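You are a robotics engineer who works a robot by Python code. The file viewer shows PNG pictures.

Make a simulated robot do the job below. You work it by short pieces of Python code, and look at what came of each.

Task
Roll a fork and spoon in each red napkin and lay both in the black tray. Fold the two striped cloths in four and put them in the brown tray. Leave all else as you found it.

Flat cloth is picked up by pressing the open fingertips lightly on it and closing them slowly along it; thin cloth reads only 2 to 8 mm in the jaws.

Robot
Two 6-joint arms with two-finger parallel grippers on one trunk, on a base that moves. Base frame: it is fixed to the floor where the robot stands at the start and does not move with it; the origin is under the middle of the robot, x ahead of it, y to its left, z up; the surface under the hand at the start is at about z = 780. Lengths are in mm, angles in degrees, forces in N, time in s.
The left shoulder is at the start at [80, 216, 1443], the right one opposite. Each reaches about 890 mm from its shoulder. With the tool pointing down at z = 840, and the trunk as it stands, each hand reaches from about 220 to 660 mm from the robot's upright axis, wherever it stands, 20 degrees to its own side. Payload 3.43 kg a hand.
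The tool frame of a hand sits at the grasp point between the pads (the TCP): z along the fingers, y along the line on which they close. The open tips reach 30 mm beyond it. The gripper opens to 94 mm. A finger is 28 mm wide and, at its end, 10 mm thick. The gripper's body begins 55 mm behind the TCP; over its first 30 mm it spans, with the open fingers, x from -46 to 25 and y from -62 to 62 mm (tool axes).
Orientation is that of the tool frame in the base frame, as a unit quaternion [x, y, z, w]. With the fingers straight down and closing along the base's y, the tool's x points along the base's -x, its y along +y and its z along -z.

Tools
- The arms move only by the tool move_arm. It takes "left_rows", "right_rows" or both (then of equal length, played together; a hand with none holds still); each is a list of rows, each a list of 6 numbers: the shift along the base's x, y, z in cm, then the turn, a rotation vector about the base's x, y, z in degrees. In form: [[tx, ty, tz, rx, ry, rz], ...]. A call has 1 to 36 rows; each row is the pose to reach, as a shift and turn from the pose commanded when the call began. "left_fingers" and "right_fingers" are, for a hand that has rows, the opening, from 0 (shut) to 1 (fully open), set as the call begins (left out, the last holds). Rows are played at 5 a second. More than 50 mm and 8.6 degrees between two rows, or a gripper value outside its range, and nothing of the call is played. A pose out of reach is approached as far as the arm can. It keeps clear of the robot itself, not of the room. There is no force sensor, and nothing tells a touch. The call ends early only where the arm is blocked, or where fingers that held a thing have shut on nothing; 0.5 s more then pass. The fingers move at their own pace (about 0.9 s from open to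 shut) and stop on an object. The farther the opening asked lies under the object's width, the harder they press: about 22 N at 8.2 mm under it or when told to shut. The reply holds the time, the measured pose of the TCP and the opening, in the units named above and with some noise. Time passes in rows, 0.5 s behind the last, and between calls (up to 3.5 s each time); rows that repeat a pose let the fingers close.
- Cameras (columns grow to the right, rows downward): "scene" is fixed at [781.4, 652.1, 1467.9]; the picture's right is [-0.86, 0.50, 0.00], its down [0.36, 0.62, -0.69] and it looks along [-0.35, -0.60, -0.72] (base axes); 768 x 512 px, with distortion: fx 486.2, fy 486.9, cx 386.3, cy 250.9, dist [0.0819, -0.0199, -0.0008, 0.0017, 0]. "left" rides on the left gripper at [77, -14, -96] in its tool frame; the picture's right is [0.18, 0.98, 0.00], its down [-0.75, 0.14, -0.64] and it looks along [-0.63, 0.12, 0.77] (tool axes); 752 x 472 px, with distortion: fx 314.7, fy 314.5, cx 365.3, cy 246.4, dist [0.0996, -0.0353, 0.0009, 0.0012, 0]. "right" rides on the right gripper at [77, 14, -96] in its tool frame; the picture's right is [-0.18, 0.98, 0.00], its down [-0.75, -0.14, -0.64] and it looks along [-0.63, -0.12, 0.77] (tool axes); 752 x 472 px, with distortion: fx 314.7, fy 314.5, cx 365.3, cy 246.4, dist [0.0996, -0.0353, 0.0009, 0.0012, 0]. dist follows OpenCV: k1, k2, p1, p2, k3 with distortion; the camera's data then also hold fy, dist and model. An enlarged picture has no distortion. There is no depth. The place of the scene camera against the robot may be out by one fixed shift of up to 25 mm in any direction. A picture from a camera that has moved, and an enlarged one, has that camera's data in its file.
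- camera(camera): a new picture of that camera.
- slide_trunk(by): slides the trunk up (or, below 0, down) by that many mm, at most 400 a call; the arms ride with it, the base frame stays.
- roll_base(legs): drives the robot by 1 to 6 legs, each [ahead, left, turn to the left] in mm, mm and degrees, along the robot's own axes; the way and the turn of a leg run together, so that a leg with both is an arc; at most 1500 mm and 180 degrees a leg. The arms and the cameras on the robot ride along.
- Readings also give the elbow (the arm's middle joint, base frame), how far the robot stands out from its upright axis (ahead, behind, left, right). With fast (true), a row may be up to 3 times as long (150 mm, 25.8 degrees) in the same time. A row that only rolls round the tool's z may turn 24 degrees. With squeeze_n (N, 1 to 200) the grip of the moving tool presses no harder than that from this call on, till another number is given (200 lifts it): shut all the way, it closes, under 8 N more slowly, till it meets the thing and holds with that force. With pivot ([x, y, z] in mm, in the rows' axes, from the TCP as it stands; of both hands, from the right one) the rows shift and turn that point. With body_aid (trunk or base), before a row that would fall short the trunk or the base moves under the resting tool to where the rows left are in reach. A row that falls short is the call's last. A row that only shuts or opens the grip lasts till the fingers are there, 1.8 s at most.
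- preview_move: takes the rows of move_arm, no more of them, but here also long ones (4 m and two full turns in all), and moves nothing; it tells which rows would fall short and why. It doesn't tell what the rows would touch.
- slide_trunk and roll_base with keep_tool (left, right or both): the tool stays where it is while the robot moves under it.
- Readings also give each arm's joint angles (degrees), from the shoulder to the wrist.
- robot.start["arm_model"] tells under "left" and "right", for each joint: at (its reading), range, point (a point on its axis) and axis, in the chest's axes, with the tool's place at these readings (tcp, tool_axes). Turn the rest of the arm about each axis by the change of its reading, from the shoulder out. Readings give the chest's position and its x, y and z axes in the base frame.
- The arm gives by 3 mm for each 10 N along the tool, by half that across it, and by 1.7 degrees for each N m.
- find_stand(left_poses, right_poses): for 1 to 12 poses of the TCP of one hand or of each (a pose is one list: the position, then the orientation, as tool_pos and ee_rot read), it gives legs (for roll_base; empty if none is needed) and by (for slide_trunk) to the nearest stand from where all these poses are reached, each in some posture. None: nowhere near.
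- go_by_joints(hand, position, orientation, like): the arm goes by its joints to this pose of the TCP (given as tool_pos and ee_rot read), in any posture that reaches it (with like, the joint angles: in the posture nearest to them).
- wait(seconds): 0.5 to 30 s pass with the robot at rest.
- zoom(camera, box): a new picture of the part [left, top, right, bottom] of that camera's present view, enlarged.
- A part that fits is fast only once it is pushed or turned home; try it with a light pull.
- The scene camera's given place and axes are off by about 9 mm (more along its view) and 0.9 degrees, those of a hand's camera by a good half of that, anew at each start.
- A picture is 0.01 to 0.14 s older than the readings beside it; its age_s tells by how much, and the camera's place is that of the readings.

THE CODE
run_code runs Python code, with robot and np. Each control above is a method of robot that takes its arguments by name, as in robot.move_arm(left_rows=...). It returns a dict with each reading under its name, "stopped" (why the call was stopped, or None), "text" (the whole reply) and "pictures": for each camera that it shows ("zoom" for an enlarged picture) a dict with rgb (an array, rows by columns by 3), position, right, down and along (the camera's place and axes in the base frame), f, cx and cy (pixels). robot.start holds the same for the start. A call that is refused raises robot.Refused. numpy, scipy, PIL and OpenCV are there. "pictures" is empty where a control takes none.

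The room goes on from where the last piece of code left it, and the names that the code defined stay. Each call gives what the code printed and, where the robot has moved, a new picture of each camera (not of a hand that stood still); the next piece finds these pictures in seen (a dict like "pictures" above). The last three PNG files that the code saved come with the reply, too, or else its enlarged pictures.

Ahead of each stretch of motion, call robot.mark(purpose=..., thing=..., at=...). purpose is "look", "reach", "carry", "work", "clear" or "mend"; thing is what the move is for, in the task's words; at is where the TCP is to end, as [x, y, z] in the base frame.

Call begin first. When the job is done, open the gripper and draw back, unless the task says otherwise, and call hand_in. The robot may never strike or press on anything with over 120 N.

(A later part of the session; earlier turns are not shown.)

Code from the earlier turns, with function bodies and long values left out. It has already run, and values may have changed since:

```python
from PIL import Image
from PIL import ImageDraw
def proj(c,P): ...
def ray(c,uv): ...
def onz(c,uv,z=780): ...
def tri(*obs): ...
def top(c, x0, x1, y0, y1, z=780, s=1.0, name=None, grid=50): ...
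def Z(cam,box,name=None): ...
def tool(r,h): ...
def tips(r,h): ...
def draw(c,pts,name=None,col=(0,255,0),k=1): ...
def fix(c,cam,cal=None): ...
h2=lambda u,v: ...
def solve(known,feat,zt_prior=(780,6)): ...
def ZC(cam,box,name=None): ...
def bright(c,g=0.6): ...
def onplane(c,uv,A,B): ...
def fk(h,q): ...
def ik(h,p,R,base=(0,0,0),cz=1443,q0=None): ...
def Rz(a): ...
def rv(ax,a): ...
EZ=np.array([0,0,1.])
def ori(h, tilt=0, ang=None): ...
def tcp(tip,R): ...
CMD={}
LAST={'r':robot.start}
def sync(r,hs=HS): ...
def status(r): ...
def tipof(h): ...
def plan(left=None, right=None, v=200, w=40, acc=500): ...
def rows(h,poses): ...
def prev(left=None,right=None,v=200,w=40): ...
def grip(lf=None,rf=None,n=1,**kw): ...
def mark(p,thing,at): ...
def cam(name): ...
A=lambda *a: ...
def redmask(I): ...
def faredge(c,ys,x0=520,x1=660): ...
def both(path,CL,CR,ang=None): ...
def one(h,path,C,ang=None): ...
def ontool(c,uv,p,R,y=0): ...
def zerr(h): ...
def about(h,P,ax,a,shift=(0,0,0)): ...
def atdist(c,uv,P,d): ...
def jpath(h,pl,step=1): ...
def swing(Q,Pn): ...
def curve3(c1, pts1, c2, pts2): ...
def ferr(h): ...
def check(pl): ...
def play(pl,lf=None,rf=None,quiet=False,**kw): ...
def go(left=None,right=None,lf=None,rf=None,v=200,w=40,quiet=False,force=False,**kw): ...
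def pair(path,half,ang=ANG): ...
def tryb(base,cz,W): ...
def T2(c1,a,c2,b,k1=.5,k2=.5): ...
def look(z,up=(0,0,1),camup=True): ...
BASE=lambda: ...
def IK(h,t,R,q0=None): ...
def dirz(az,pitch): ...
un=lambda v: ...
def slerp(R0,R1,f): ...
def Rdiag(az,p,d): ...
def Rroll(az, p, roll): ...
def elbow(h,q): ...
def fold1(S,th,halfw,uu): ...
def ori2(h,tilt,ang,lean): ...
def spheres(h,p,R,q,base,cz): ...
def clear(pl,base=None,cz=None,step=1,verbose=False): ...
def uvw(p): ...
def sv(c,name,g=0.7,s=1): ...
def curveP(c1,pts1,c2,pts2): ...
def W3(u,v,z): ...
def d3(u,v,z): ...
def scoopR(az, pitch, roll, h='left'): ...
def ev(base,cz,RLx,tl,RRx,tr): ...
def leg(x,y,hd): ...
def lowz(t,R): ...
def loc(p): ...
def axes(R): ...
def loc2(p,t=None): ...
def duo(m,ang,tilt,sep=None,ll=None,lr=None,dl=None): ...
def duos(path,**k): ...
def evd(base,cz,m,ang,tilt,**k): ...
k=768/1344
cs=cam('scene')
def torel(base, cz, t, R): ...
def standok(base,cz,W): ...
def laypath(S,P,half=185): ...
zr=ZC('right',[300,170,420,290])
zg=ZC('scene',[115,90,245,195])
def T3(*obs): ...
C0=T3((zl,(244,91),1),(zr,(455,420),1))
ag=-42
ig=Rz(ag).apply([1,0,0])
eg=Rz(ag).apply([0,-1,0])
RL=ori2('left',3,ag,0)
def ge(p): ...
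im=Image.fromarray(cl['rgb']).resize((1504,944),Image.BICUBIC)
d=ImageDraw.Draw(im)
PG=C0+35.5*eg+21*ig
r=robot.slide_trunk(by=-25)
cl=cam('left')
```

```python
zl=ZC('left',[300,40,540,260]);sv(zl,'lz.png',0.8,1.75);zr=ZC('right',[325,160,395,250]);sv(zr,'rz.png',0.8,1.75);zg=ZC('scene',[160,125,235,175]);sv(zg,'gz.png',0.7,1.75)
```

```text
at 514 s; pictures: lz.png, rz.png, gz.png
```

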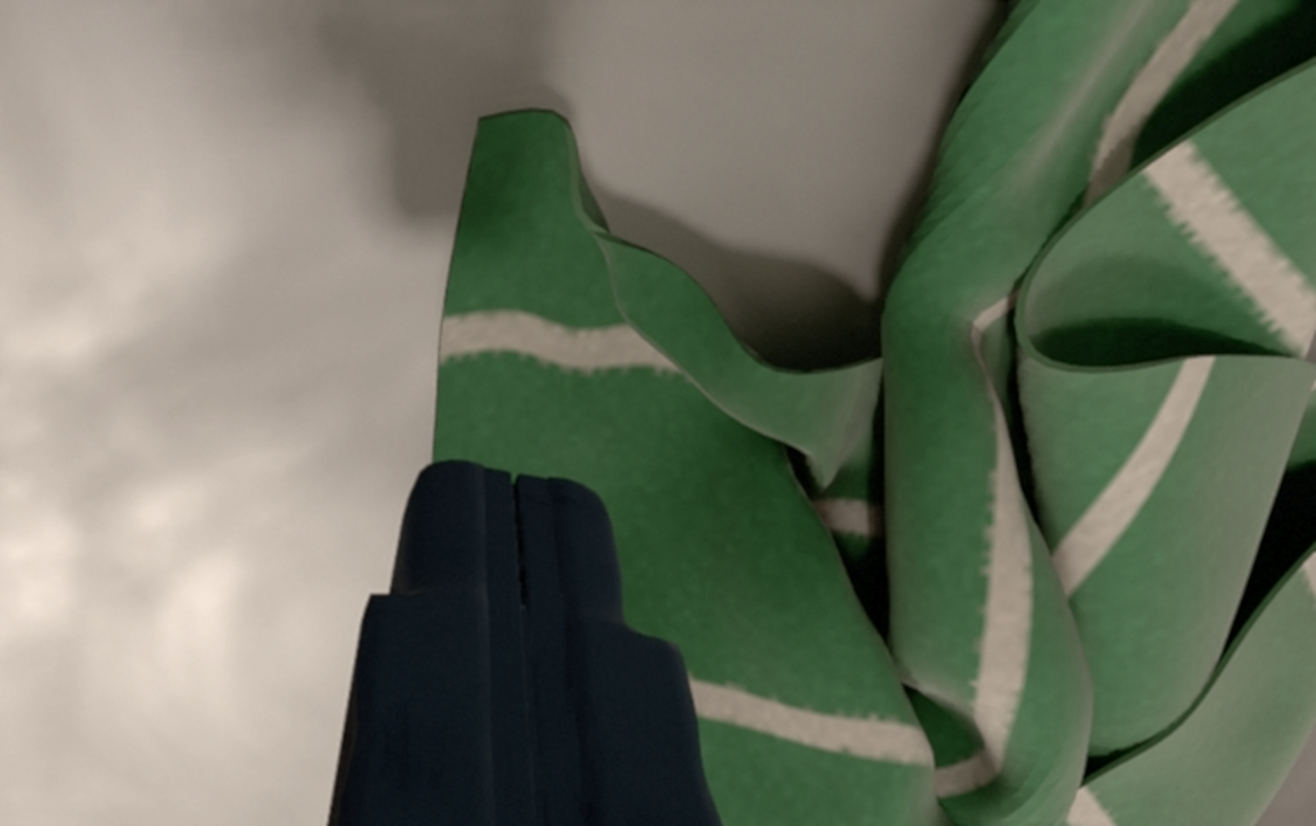

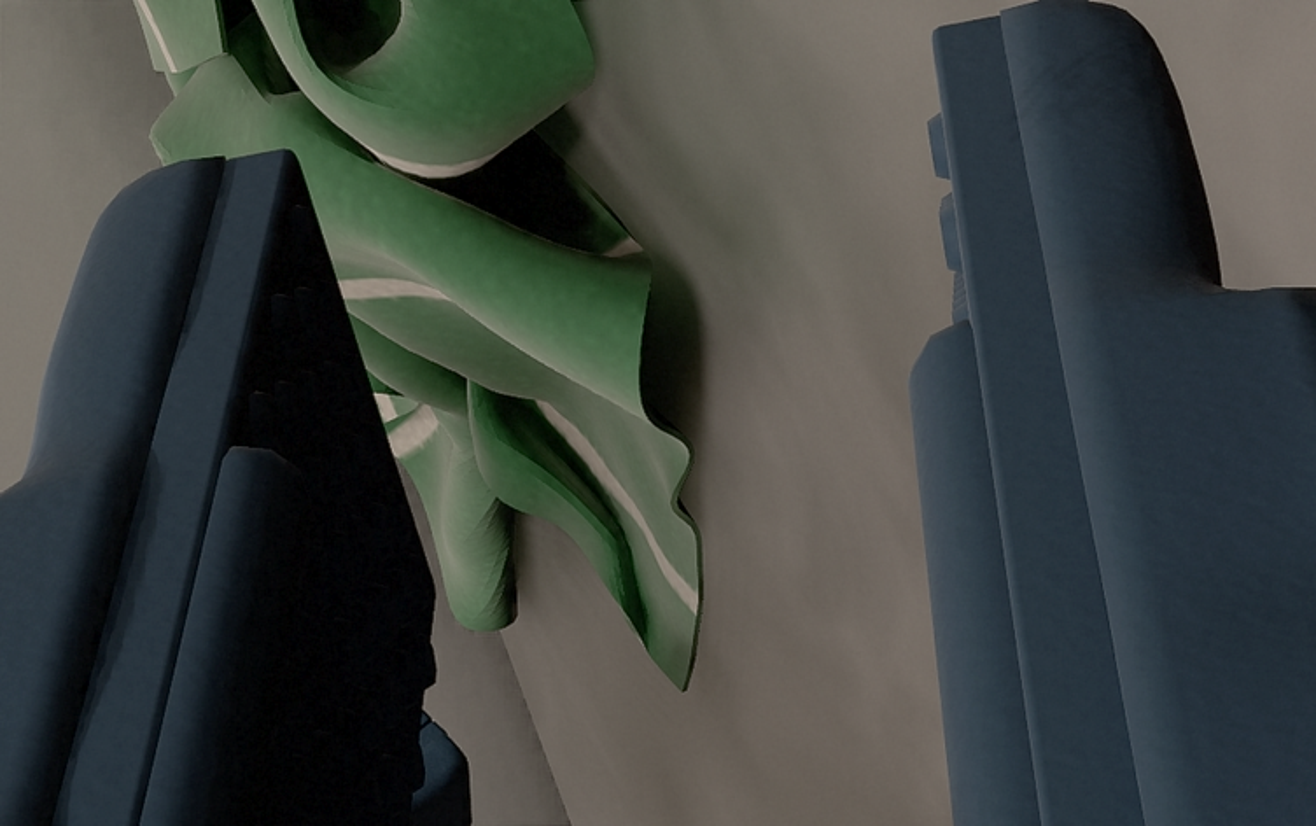

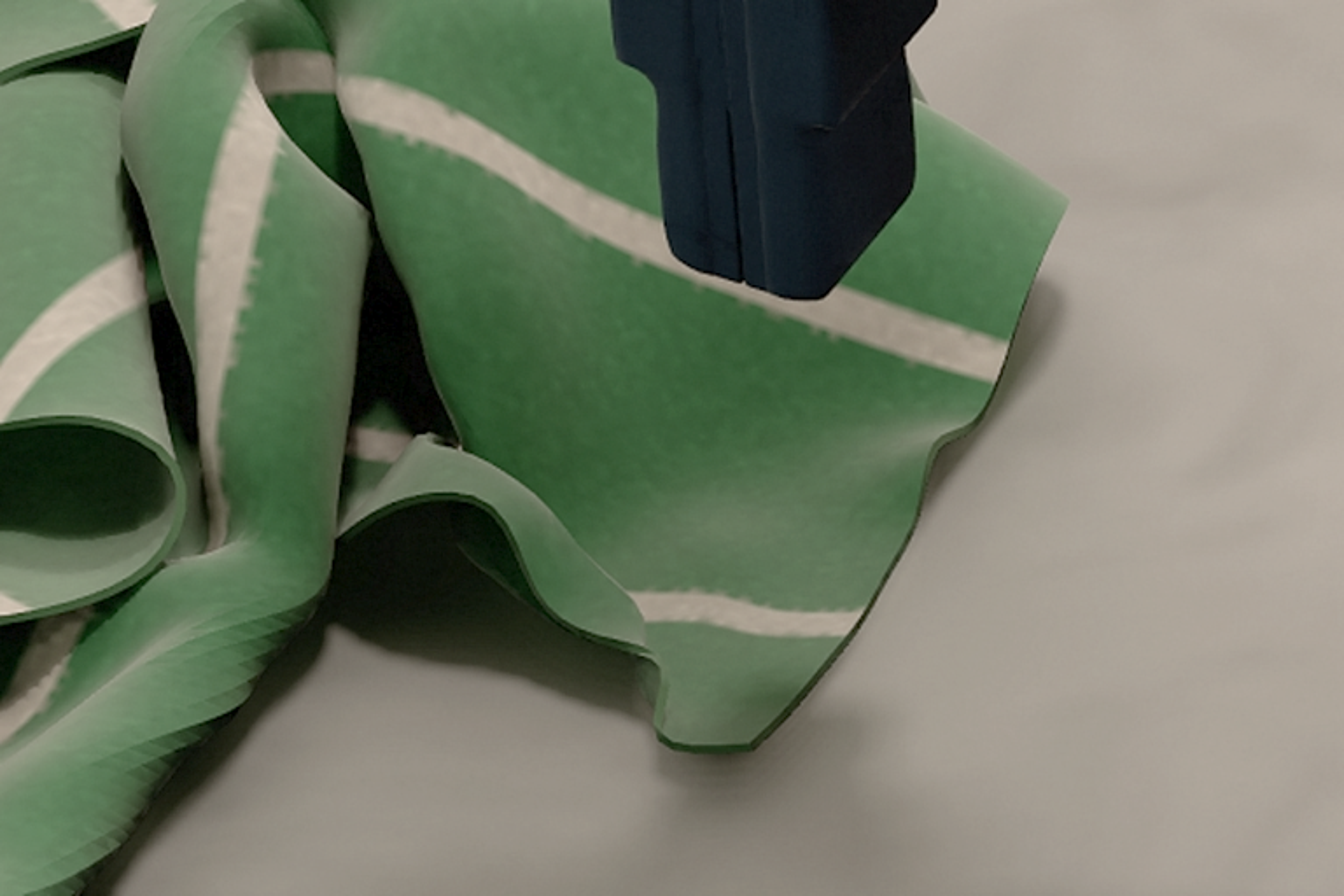

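```python
kz=1/1.75
C1=T3((zl,(479,118),kz),(zr,(686,690),kz));S1=T3((zl,(441,337),kz),(zr,(697,602),kz));print(ge(C1),ge(S1))
print('crest')
for p,e in curveP(zl,np.array([(597,235),(615,290),(650,335),(700,390),(760,430),(825,487)])*kz,zr,np.array([(648,650),(640,590),(625,535),(580,485),(530,455),(490,425),(470,382)])*kz): print(ge(p),e)
print('edge')
for p,e in curveP(zg,np.array([(752,748),(810,690),(860,622),(912,530),(935,445),(980,415),(1005,355),(1067,200)])*k,zr,np.array([(686,690),(697,602),(698,530),(680,500),(690,450),(643,412),(650,255)])*kz): print(ge(p),e)
```

```text
[ 692.  -361.8  784.1] [0.9 0.9]
[ 673.  -384.8  782.2] [0.5 0.5]
[  2.4  -3.5 784.1] [ 32.2  -2.2 782.2]
crest
[ 15.5  18.  782.7] 0.1
[ 22.5  22.5 783. ] 0.1
[ 27.5  28.8 785.7] 0.1
[ 32.8  36.7 791.1] 0.1
[ 36.   45.7 796.2] 0.0
[ 42.1  56.6 798.6] 2.0
edge
[  2.3  -4.4 783.8] 0.1
[ 11.7  -8.5 786.8] 0.1
[ 27.9  -7.3 785.8] 0.0
[ 52.4  -1.8 782.6] 0.0
[ 72.7   5.2 781.3] 0.0
[ 71.9  -3.5 787.8] 0.0
[ 86.4   0.  787.2] 0.1
[114.9   3.3 792.8] 0.0
at 514 s; pictures: none, as the robot has not moved
```

```python
ag2=-49;RL=ori2('left',0,ag2,0)
PG=C0+43*eg+18*ig;PG[2]=779.8
for cz in (1213,1185,1160): print(cz,tryb(BASE(),cz,{'left':[(PG,RL)]}))
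mark('mend','green striped cloth',tcp(PG,RL))
go(left=[(PG+A(0,0,62),RL)],v=80,lf=33,quiet=True)
r=robot.slide_trunk(by=-35);sync(r);status(r)
cl=cam('left')
def foot(c,P,R,W,name,crop=(500,100,1100,520)):
    X,Y,Z=R.as_matrix().T
    im=Image.fromarray(c['rgb']).resize((1504,944),Image.BICUBIC);d=ImageDraw.Draw(im)
    for y0,y1 in ((-W/2-10,-W/2),(W/2,W/2+10)):
        Q=np.array([P+a*X+b*Y for a,b in ((-14,y0),(14,y0),(14,y1),(-14,y1),(-14,y0))]);d.line([tuple(x) for x in proj(c,Q)*2],fill=(255,0,0),width=2)
    im.crop(crop).resize((1200,840)).save(name)
foot(cl,PG+3*EZ,RL,33,'l.png')
```

```text
1213 [('l', [-7, 67, 0, 12, 0, -79, -92], 3.4)]
1185 [('l', [-7, 65, 0, 23, 0, -88, -92], 0.0)]
1160 [('l', [-7, 63, 0, 31, 0, -94, -92], 0.0)]
t=516.5 stop=None base=[29.3, -43.9, -39.2] cz=1179
 left tip=[ 680.7 -406.3  807.2] gap=33.0 err=[0. 0. 0.] 0.0deg q=[ -7  63   0  32   0 -96 -93]
 right tip=[ 330.6 -540.8  860.7] gap=30.0 err=[0. 0. 0.] 0.0deg q=[  12   -4    0  131   32  -75 -119]
at 517 s; pictures: scene, right, left, l.png
```

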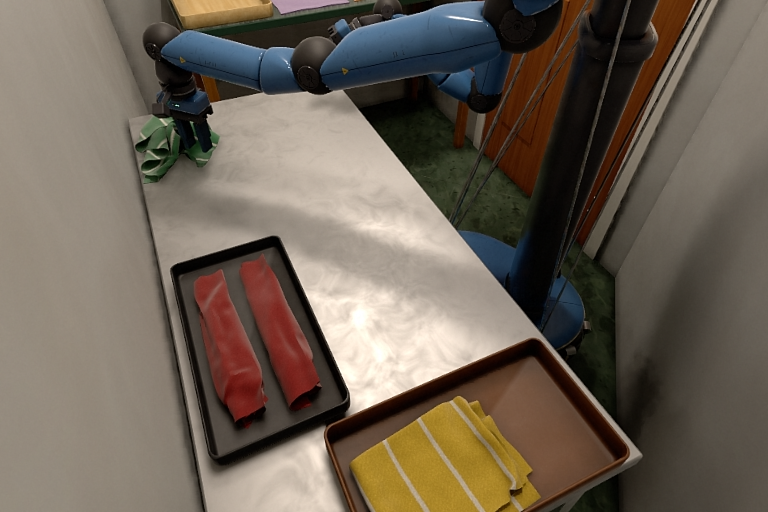

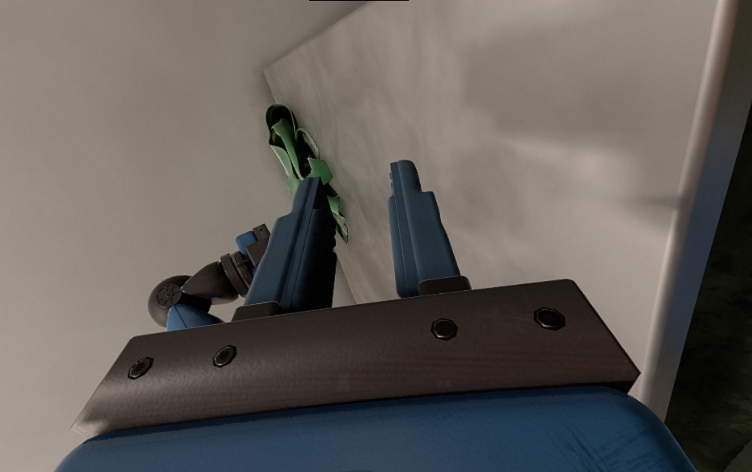

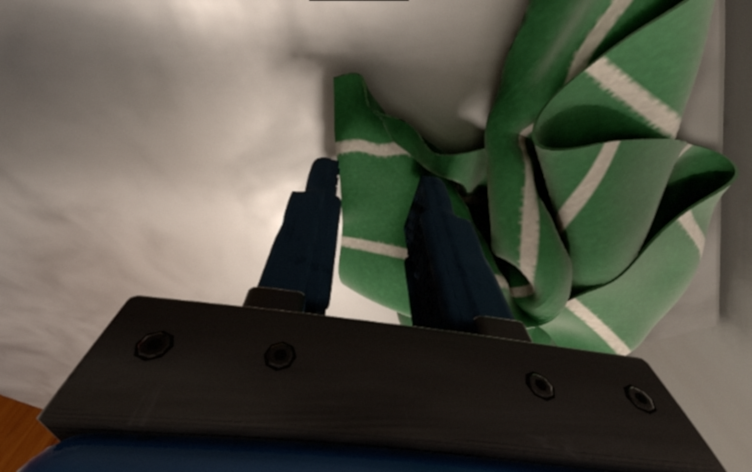

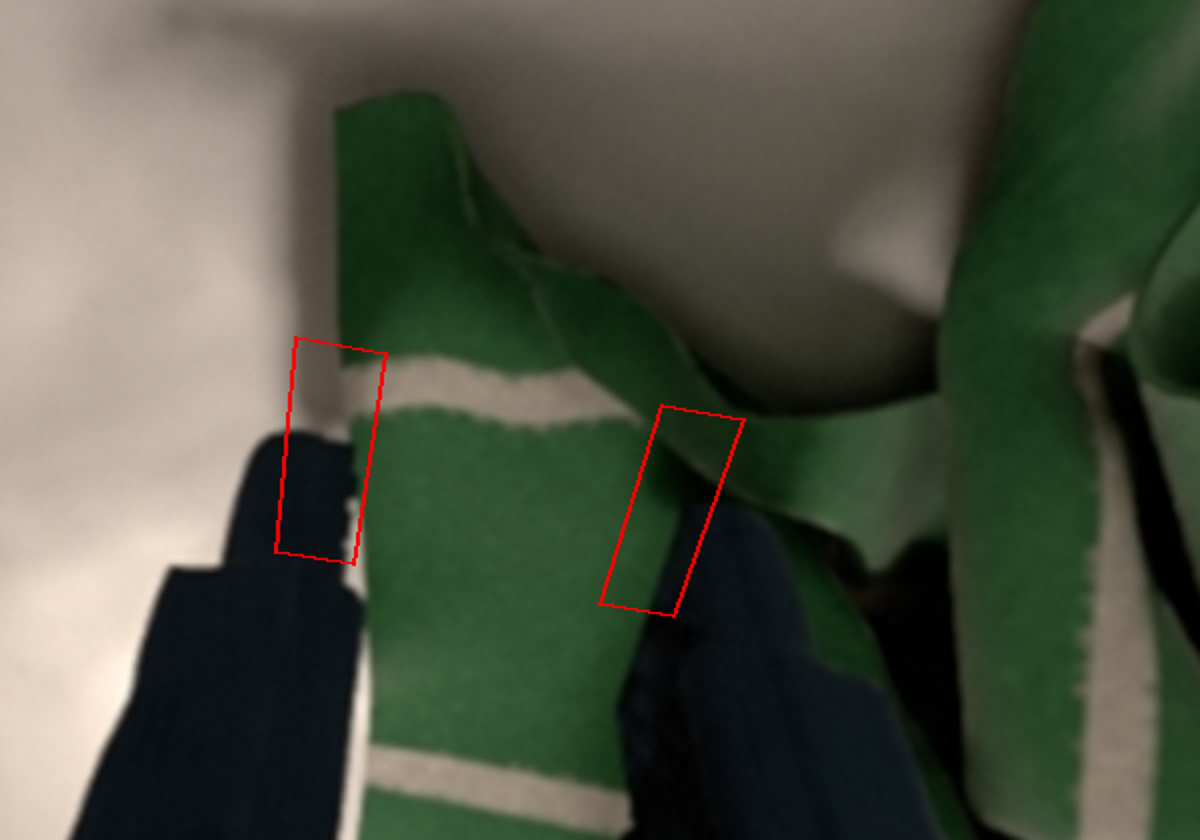

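```python
ag2=-44;RL=ori2('left',0,ag2,0)
PG=C0+43.5*eg+20.5*ig;PG[2]=779.6
mark('reach','green striped cloth',tcp(PG,RL))
go(left=[(PG+A(0,0,14),RL),(PG,RL)],v=40,w=20)
sv(ZC('left',[270,80,490,260]),'lz0.png')
mark('work','green striped cloth',CMD['left'][0])
grip(lf=0,squeeze_n=18)
sv(ZC('left',[270,80,490,260]),'lz.png')
```

```text
t=518.3 stop=None base=[29.3, -43.9, -39.2] cz=1179
 left tip=[ 683.3 -408.7  782.3] gap=32.7 err=[ 0.8 -0.4  2.7] 0.4deg q=[ -8  66   0  21   0 -87 -87]
 right tip=[ 330.3 -540.7  860.5] gap=30.0 err=[-0.3  0.2 -0.3] 0.2deg q=[  12   -4    0  131   32  -75 -119]
t=519.9 stop=None base=[29.3, -44.0, -39.2] cz=1179
 left tip=[ 682.9 -409.   782.3] gap=2.5 err=[ 0.3 -0.7  2.7] 0.6deg q=[ -8  66   0  23   0 -88 -87]
 right tip=[ 330.3 -540.8  860.4] gap=30.0 err=[-0.3  0.  -0.3] 0.0deg q=[  12   -4    0  131   32  -75 -119]
at 520 s; pictures: scene, left, lz0.png, lz.png
```

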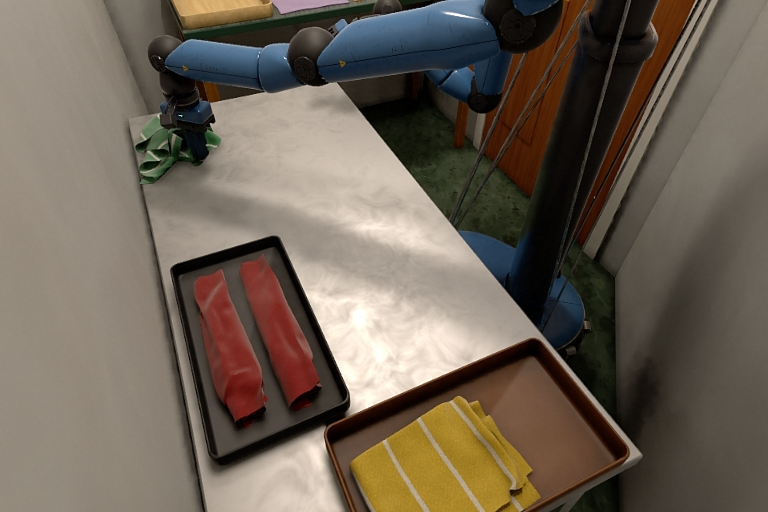

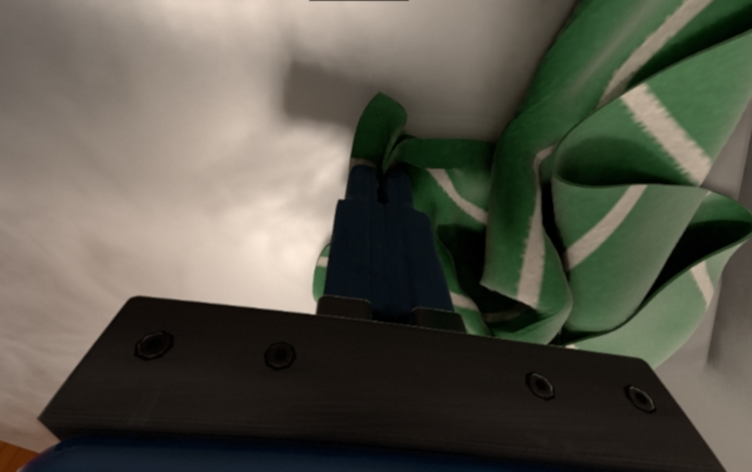

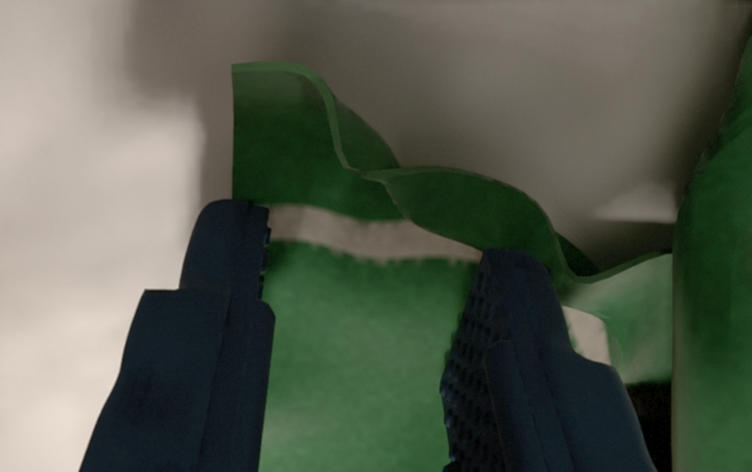

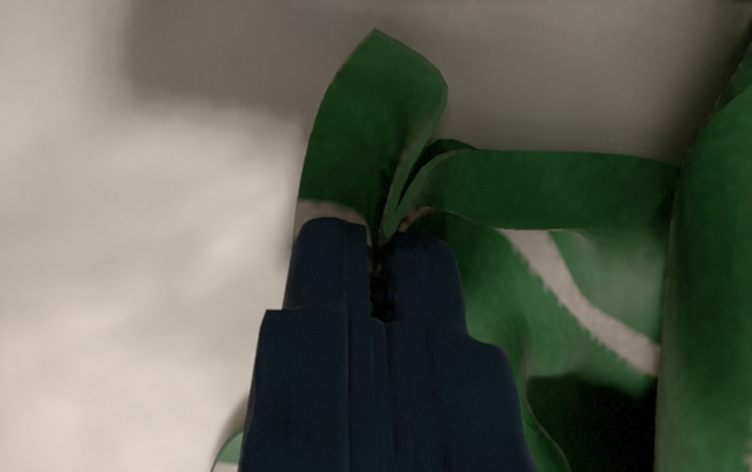

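```python
mark('carry','green striped cloth',(520,-360,1260))
go(left=[(PG+A(-4,3,30),ori2('left',5,ag2,0)),(A(625,-385,900),ori2('left',32,ag2,0))],v=[80,150],lf=0,squeeze_n=200)
if LAST['r']['left_finger_gap']>1.5:
    r=robot.slide_trunk(by=200);sync(r)
    go(left=[(A(535,-370,1255),ori2('left',70,-40,0))],v=170,w=35)
    sv(cam('scene'),'s.png',0.9,1.75);sv(cam('right'),'r.png',0.8,2)
```

```text
t=522.1 stop=None base=[29.3, -43.9, -39.2] cz=1179
 left tip=[ 625.3 -384.6  899.2] gap=2.2 err=[ 0.3  0.4 -0.7] 0.1deg q=[ -11   34    0  101   -3 -104  -85]
 right tip=[ 330.4 -540.7  859.4] gap=30.0 err=[-0.2  0.1 -1.3] 0.0deg q=[  12   -4    0  131   32  -75 -120]
t=527.3 stop=None base=[29.3, -43.9, -39.2] cz=1378
 left tip=[ 534.6 -368.8 1256.5] gap=2.2 err=[-0.4  1.2  1.4] 0.3deg q=[-26  22   0 135 -24 -89 -81]
 right tip=[ 330.7 -540.4 1059.5] gap=30.0 err=[-0.6  0.3  0.7] 0.0deg q=[  12   -4    0  131   32  -75 -119]
at 528 s; pictures: scene, right, left, s.png, r.png
```

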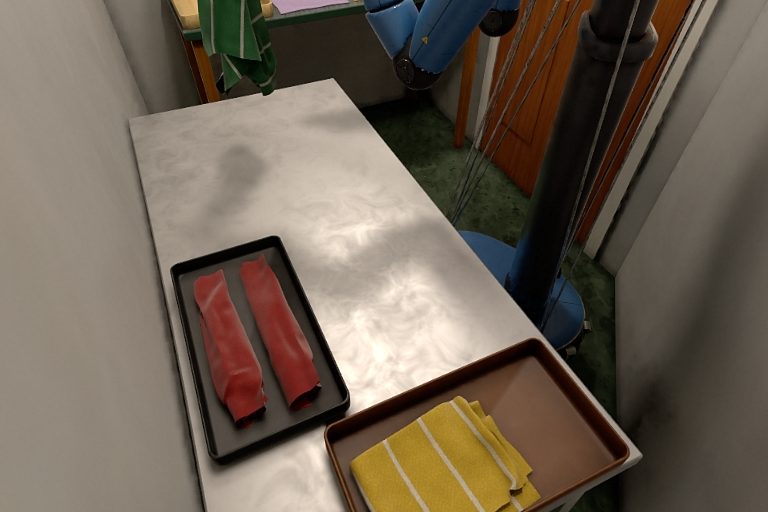

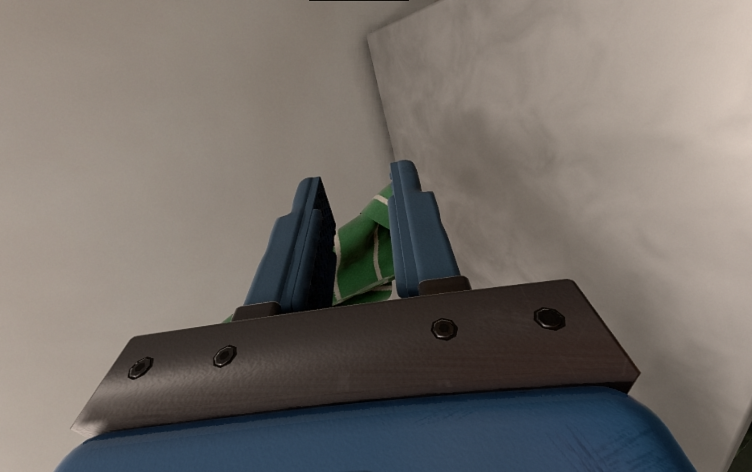

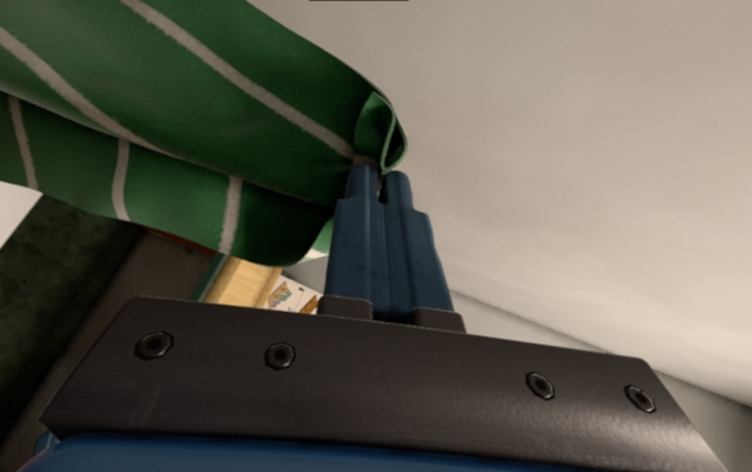

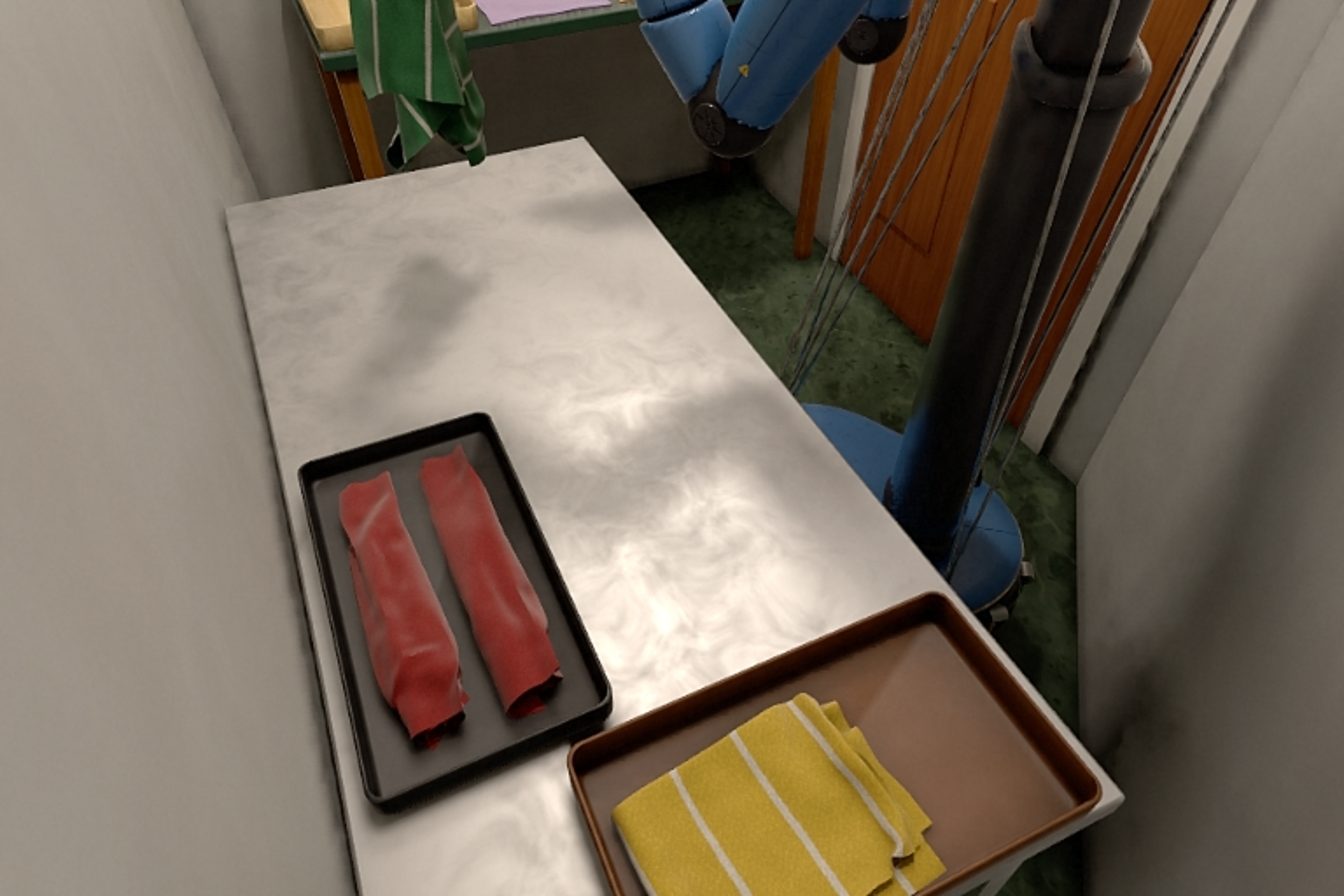

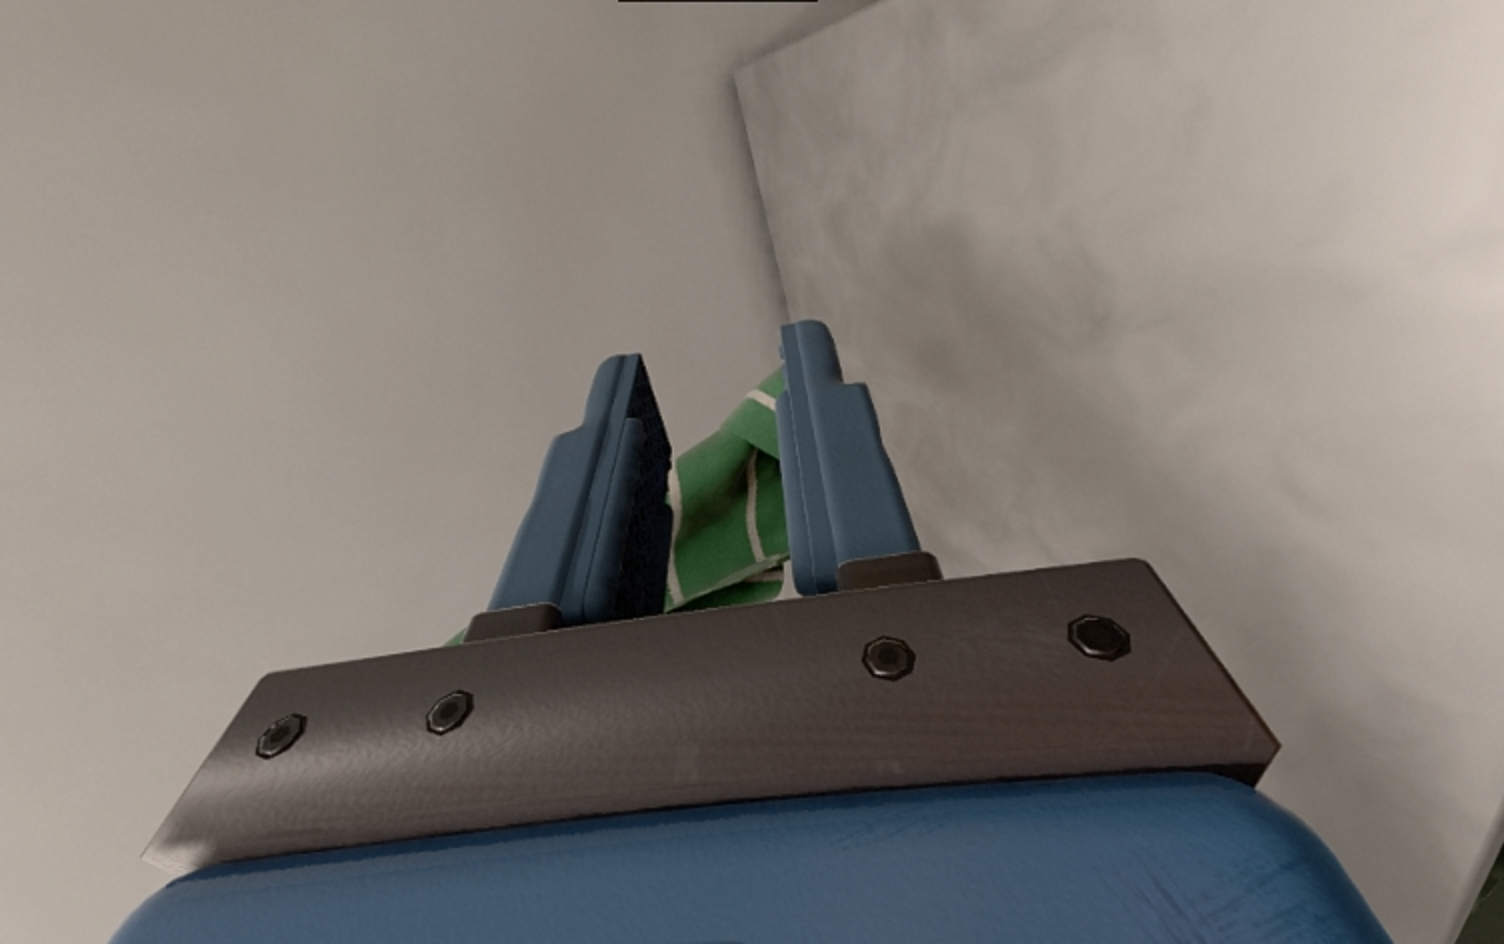

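```python
zg=ZC('scene',[160,0,320,107]);sv(zg,'gz.png',0.7,1.75);zr=ZC('right',[280,150,460,320]);sv(zr,'rz.png',0.7,1.75);sv(cam('left'),'l.png',0.7,1.5)
for uv in [(475,163),(395,170),(465,105),(370,97)]:
    d=ray(cs,np.array([uv])*k)[0];t=(-385-cs['position'][1])/d[1];print(np.round(cs['position']+t*d))
```

```text
[ 497. -385.  904.]
[ 598. -385.  919.]
[ 496. -385.  979.]
[ 604. -385. 1011.]
at 531 s; pictures: gz.png, rz.png, l.png
```

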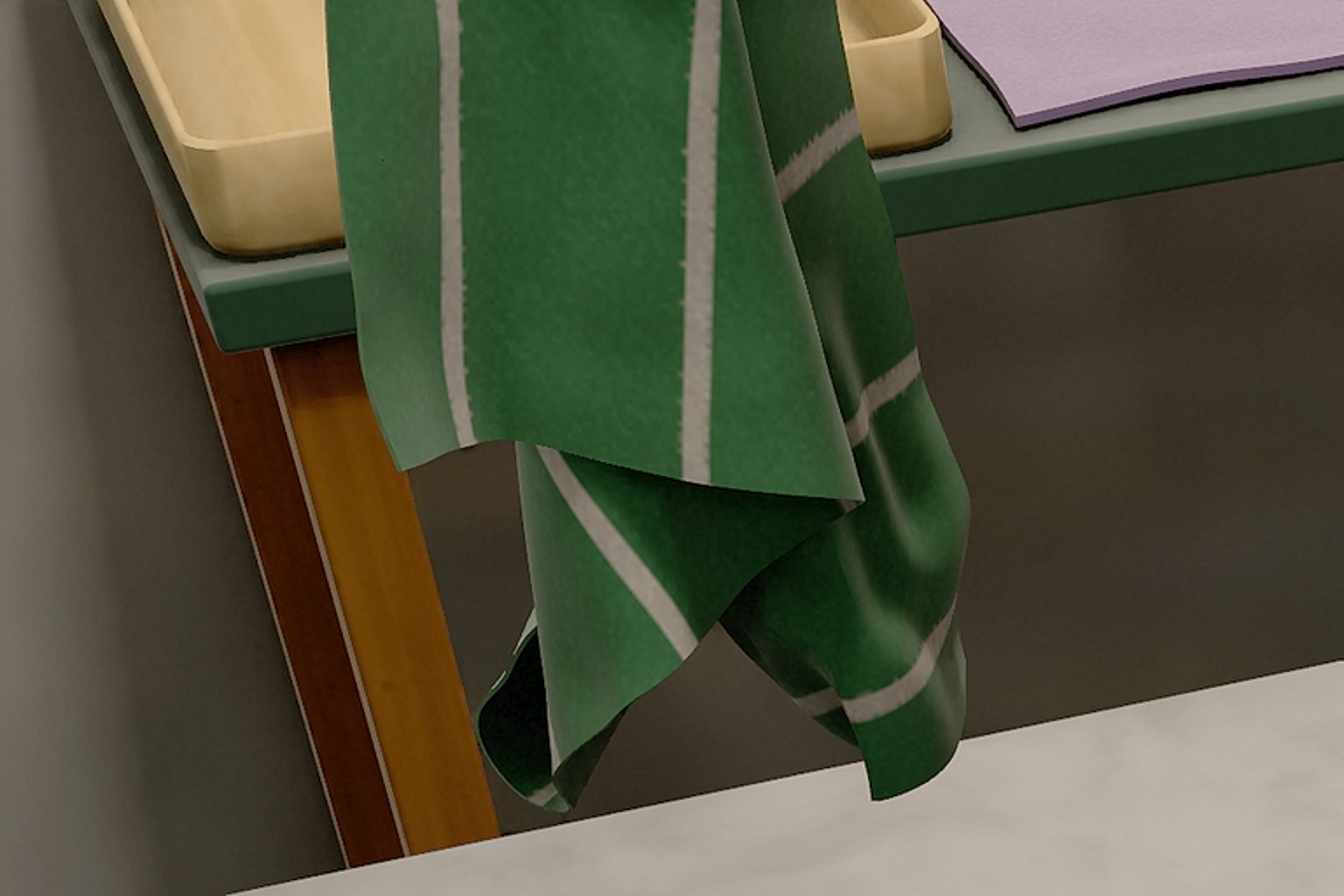

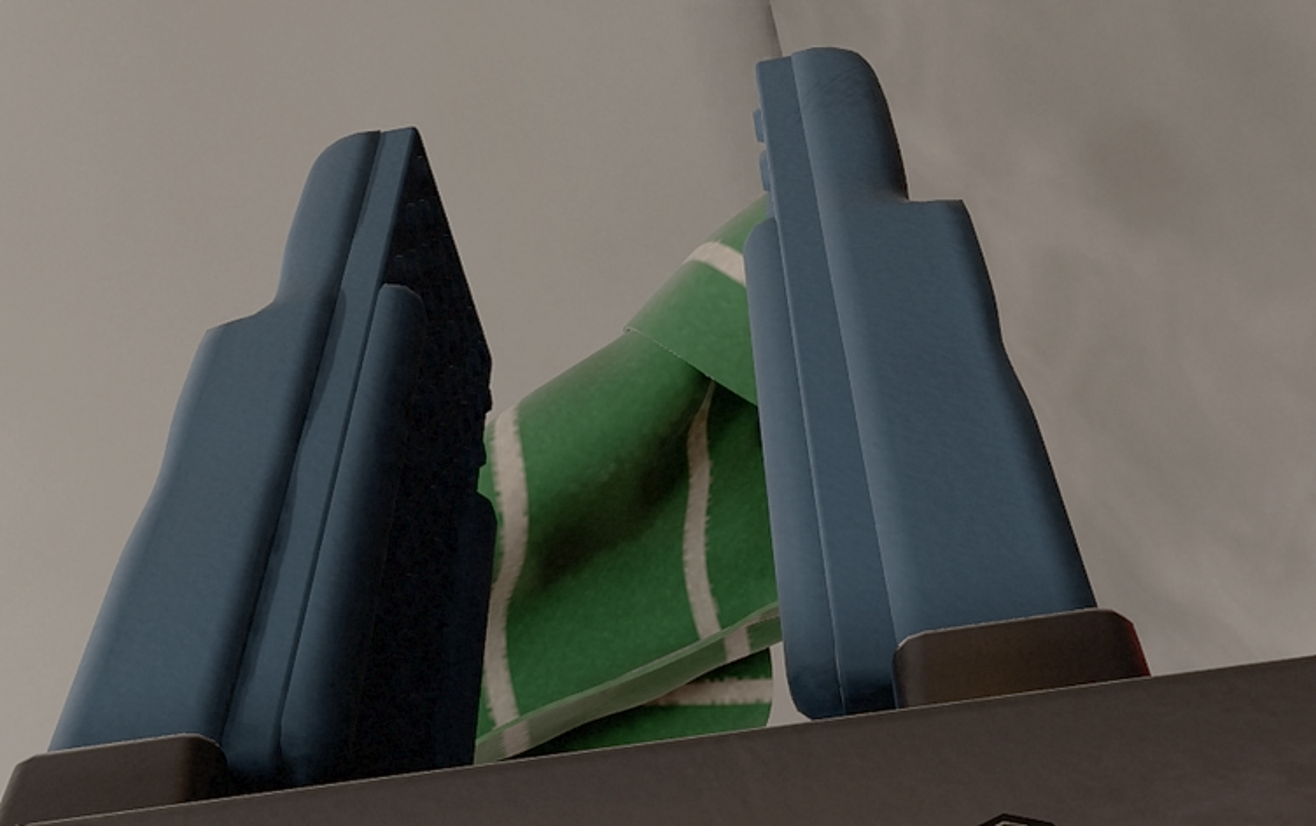

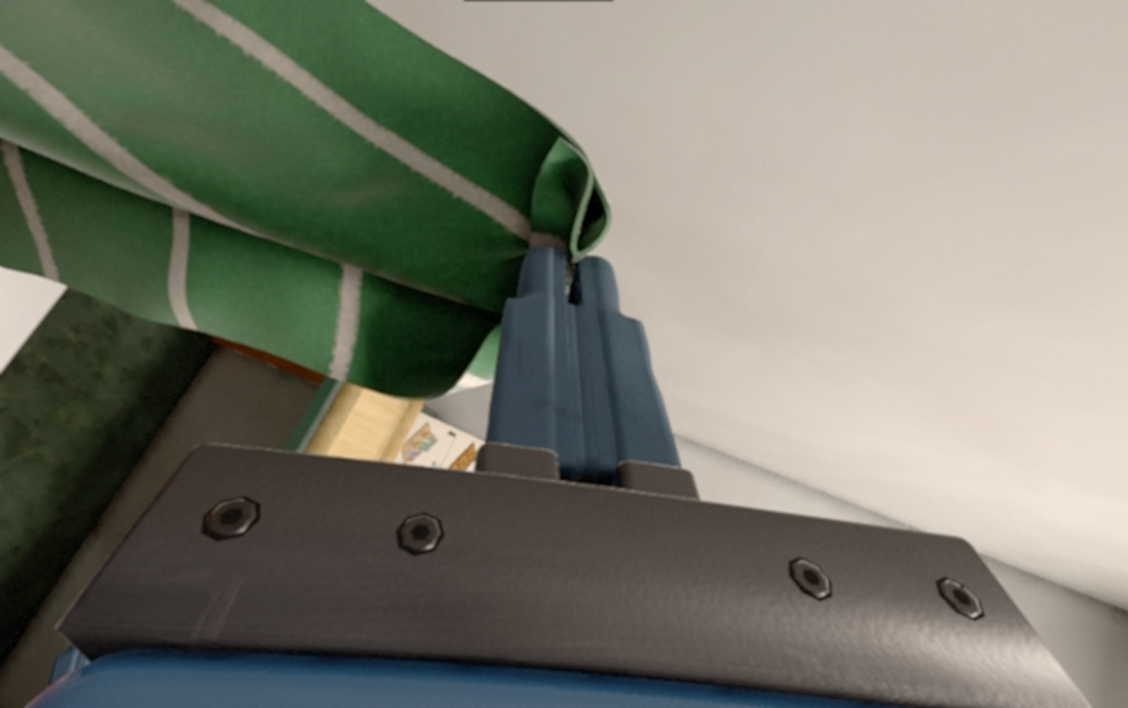

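```python
RR=ori2('right',72,16,0);tr=A(350,-505,965)
print(IK('right',tr,RR))
pl=plan(right=[(tr,RR)],v=150,w=35);ok,t=check(pl);print(clear(pl,step=2),ok)
mark('reach','green striped cloth',tcp(tr,RR))
if ok:
    play(pl,rf=28)
    cr=cam('right');Image.fromarray(np.rot90(bright(cr,0.7)['rgb'] if isinstance(bright(cr,0.7),dict) else bright(cr,0.7),-1).copy()).resize((708,1128),Image.BICUBIC).save('r.png')
```

```text
(array([  20,    0,    0,  101,   69,  -80, -165]), 0.0)
[253, 270, 271, 271, 271] True
t=533.0 stop=None base=[29.3, -43.9, -39.2] cz=1378
 left tip=[ 534.7 -369.1 1256.2] gap=2.2 err=[-0.3  0.9  1.1] 0.2deg q=[-26  22   0 135 -24 -89 -81]
 right tip=[ 349.3 -505.2  965.7] gap=27.0 err=[-0.7 -0.1  0.8] 0.3deg q=[  20    0    0  101   69  -80 -165]
at 533 s; pictures: scene, right, r.png
```

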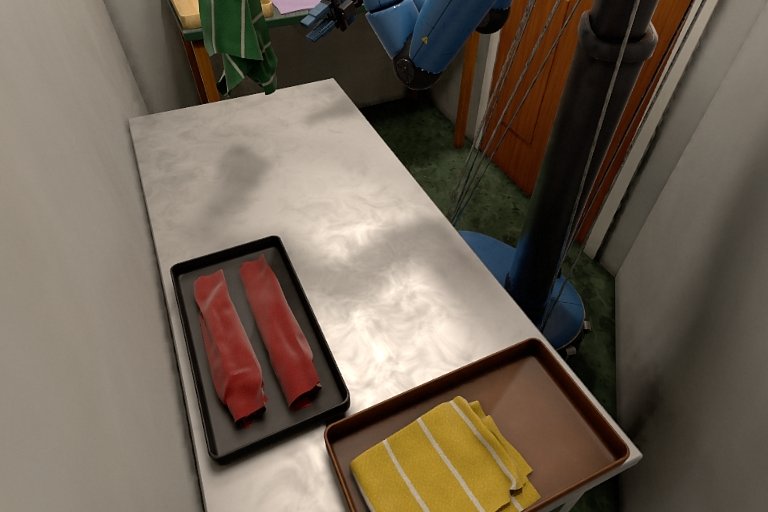

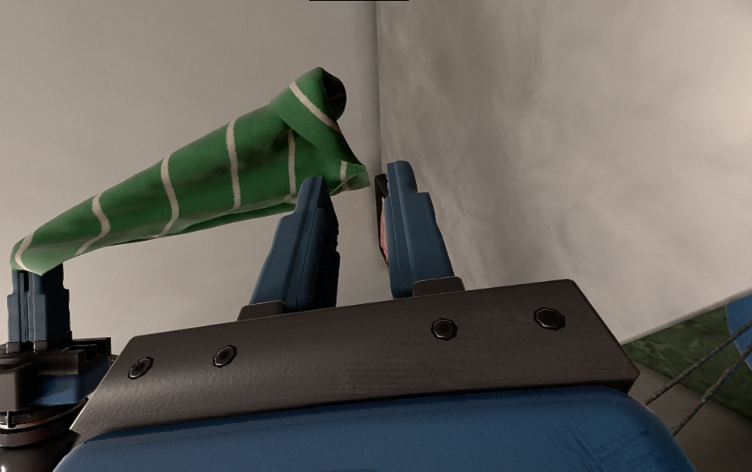

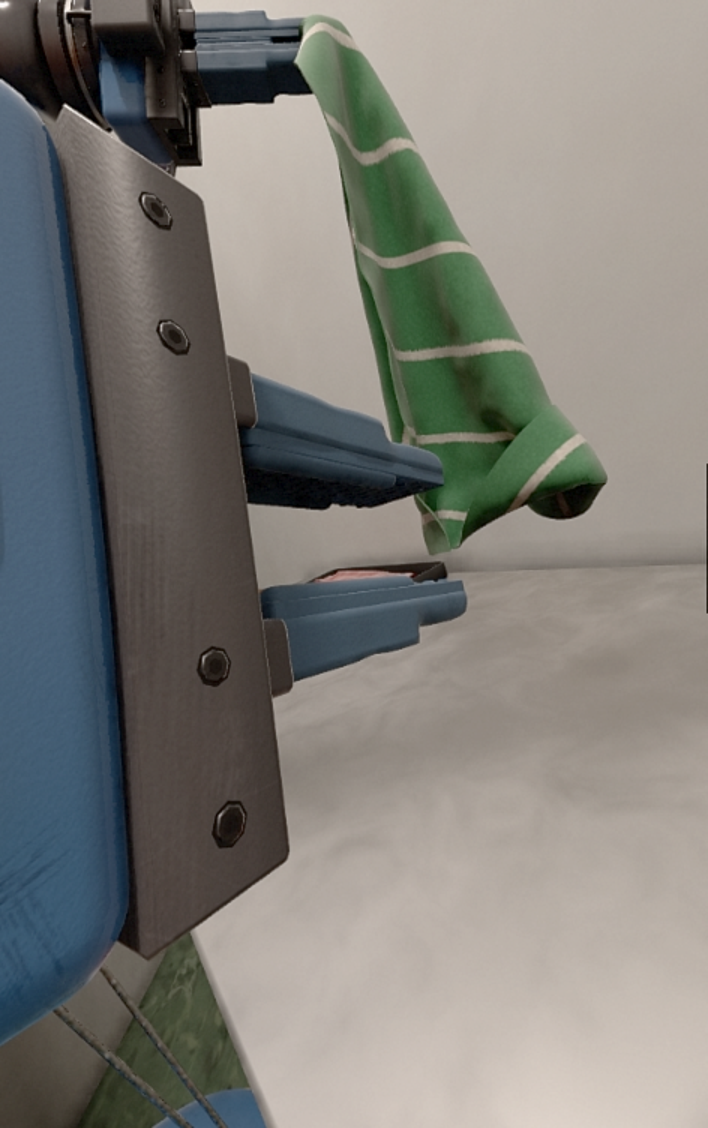

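```python
def svr(c,name,g=0.7,s=1.5,rot=-1):
    b=bright(c,g);b=b['rgb'] if isinstance(b,dict) else b
    im=Image.fromarray(np.rot90(b,rot).copy());im.resize((int(im.width*s),int(im.height*s)),Image.BICUBIC).save(name)
zr=ZC('right',[190,55,410,225]);svr(zr,'rz.png');print(zr['rgb'].shape)
zg=ZC('scene',[190,20,310,100]);sv(zg,'gz.png',0.6,1.75)
```

```text
(472, 752, 3)
at 533 s; pictures: rz.png, gz.png
```

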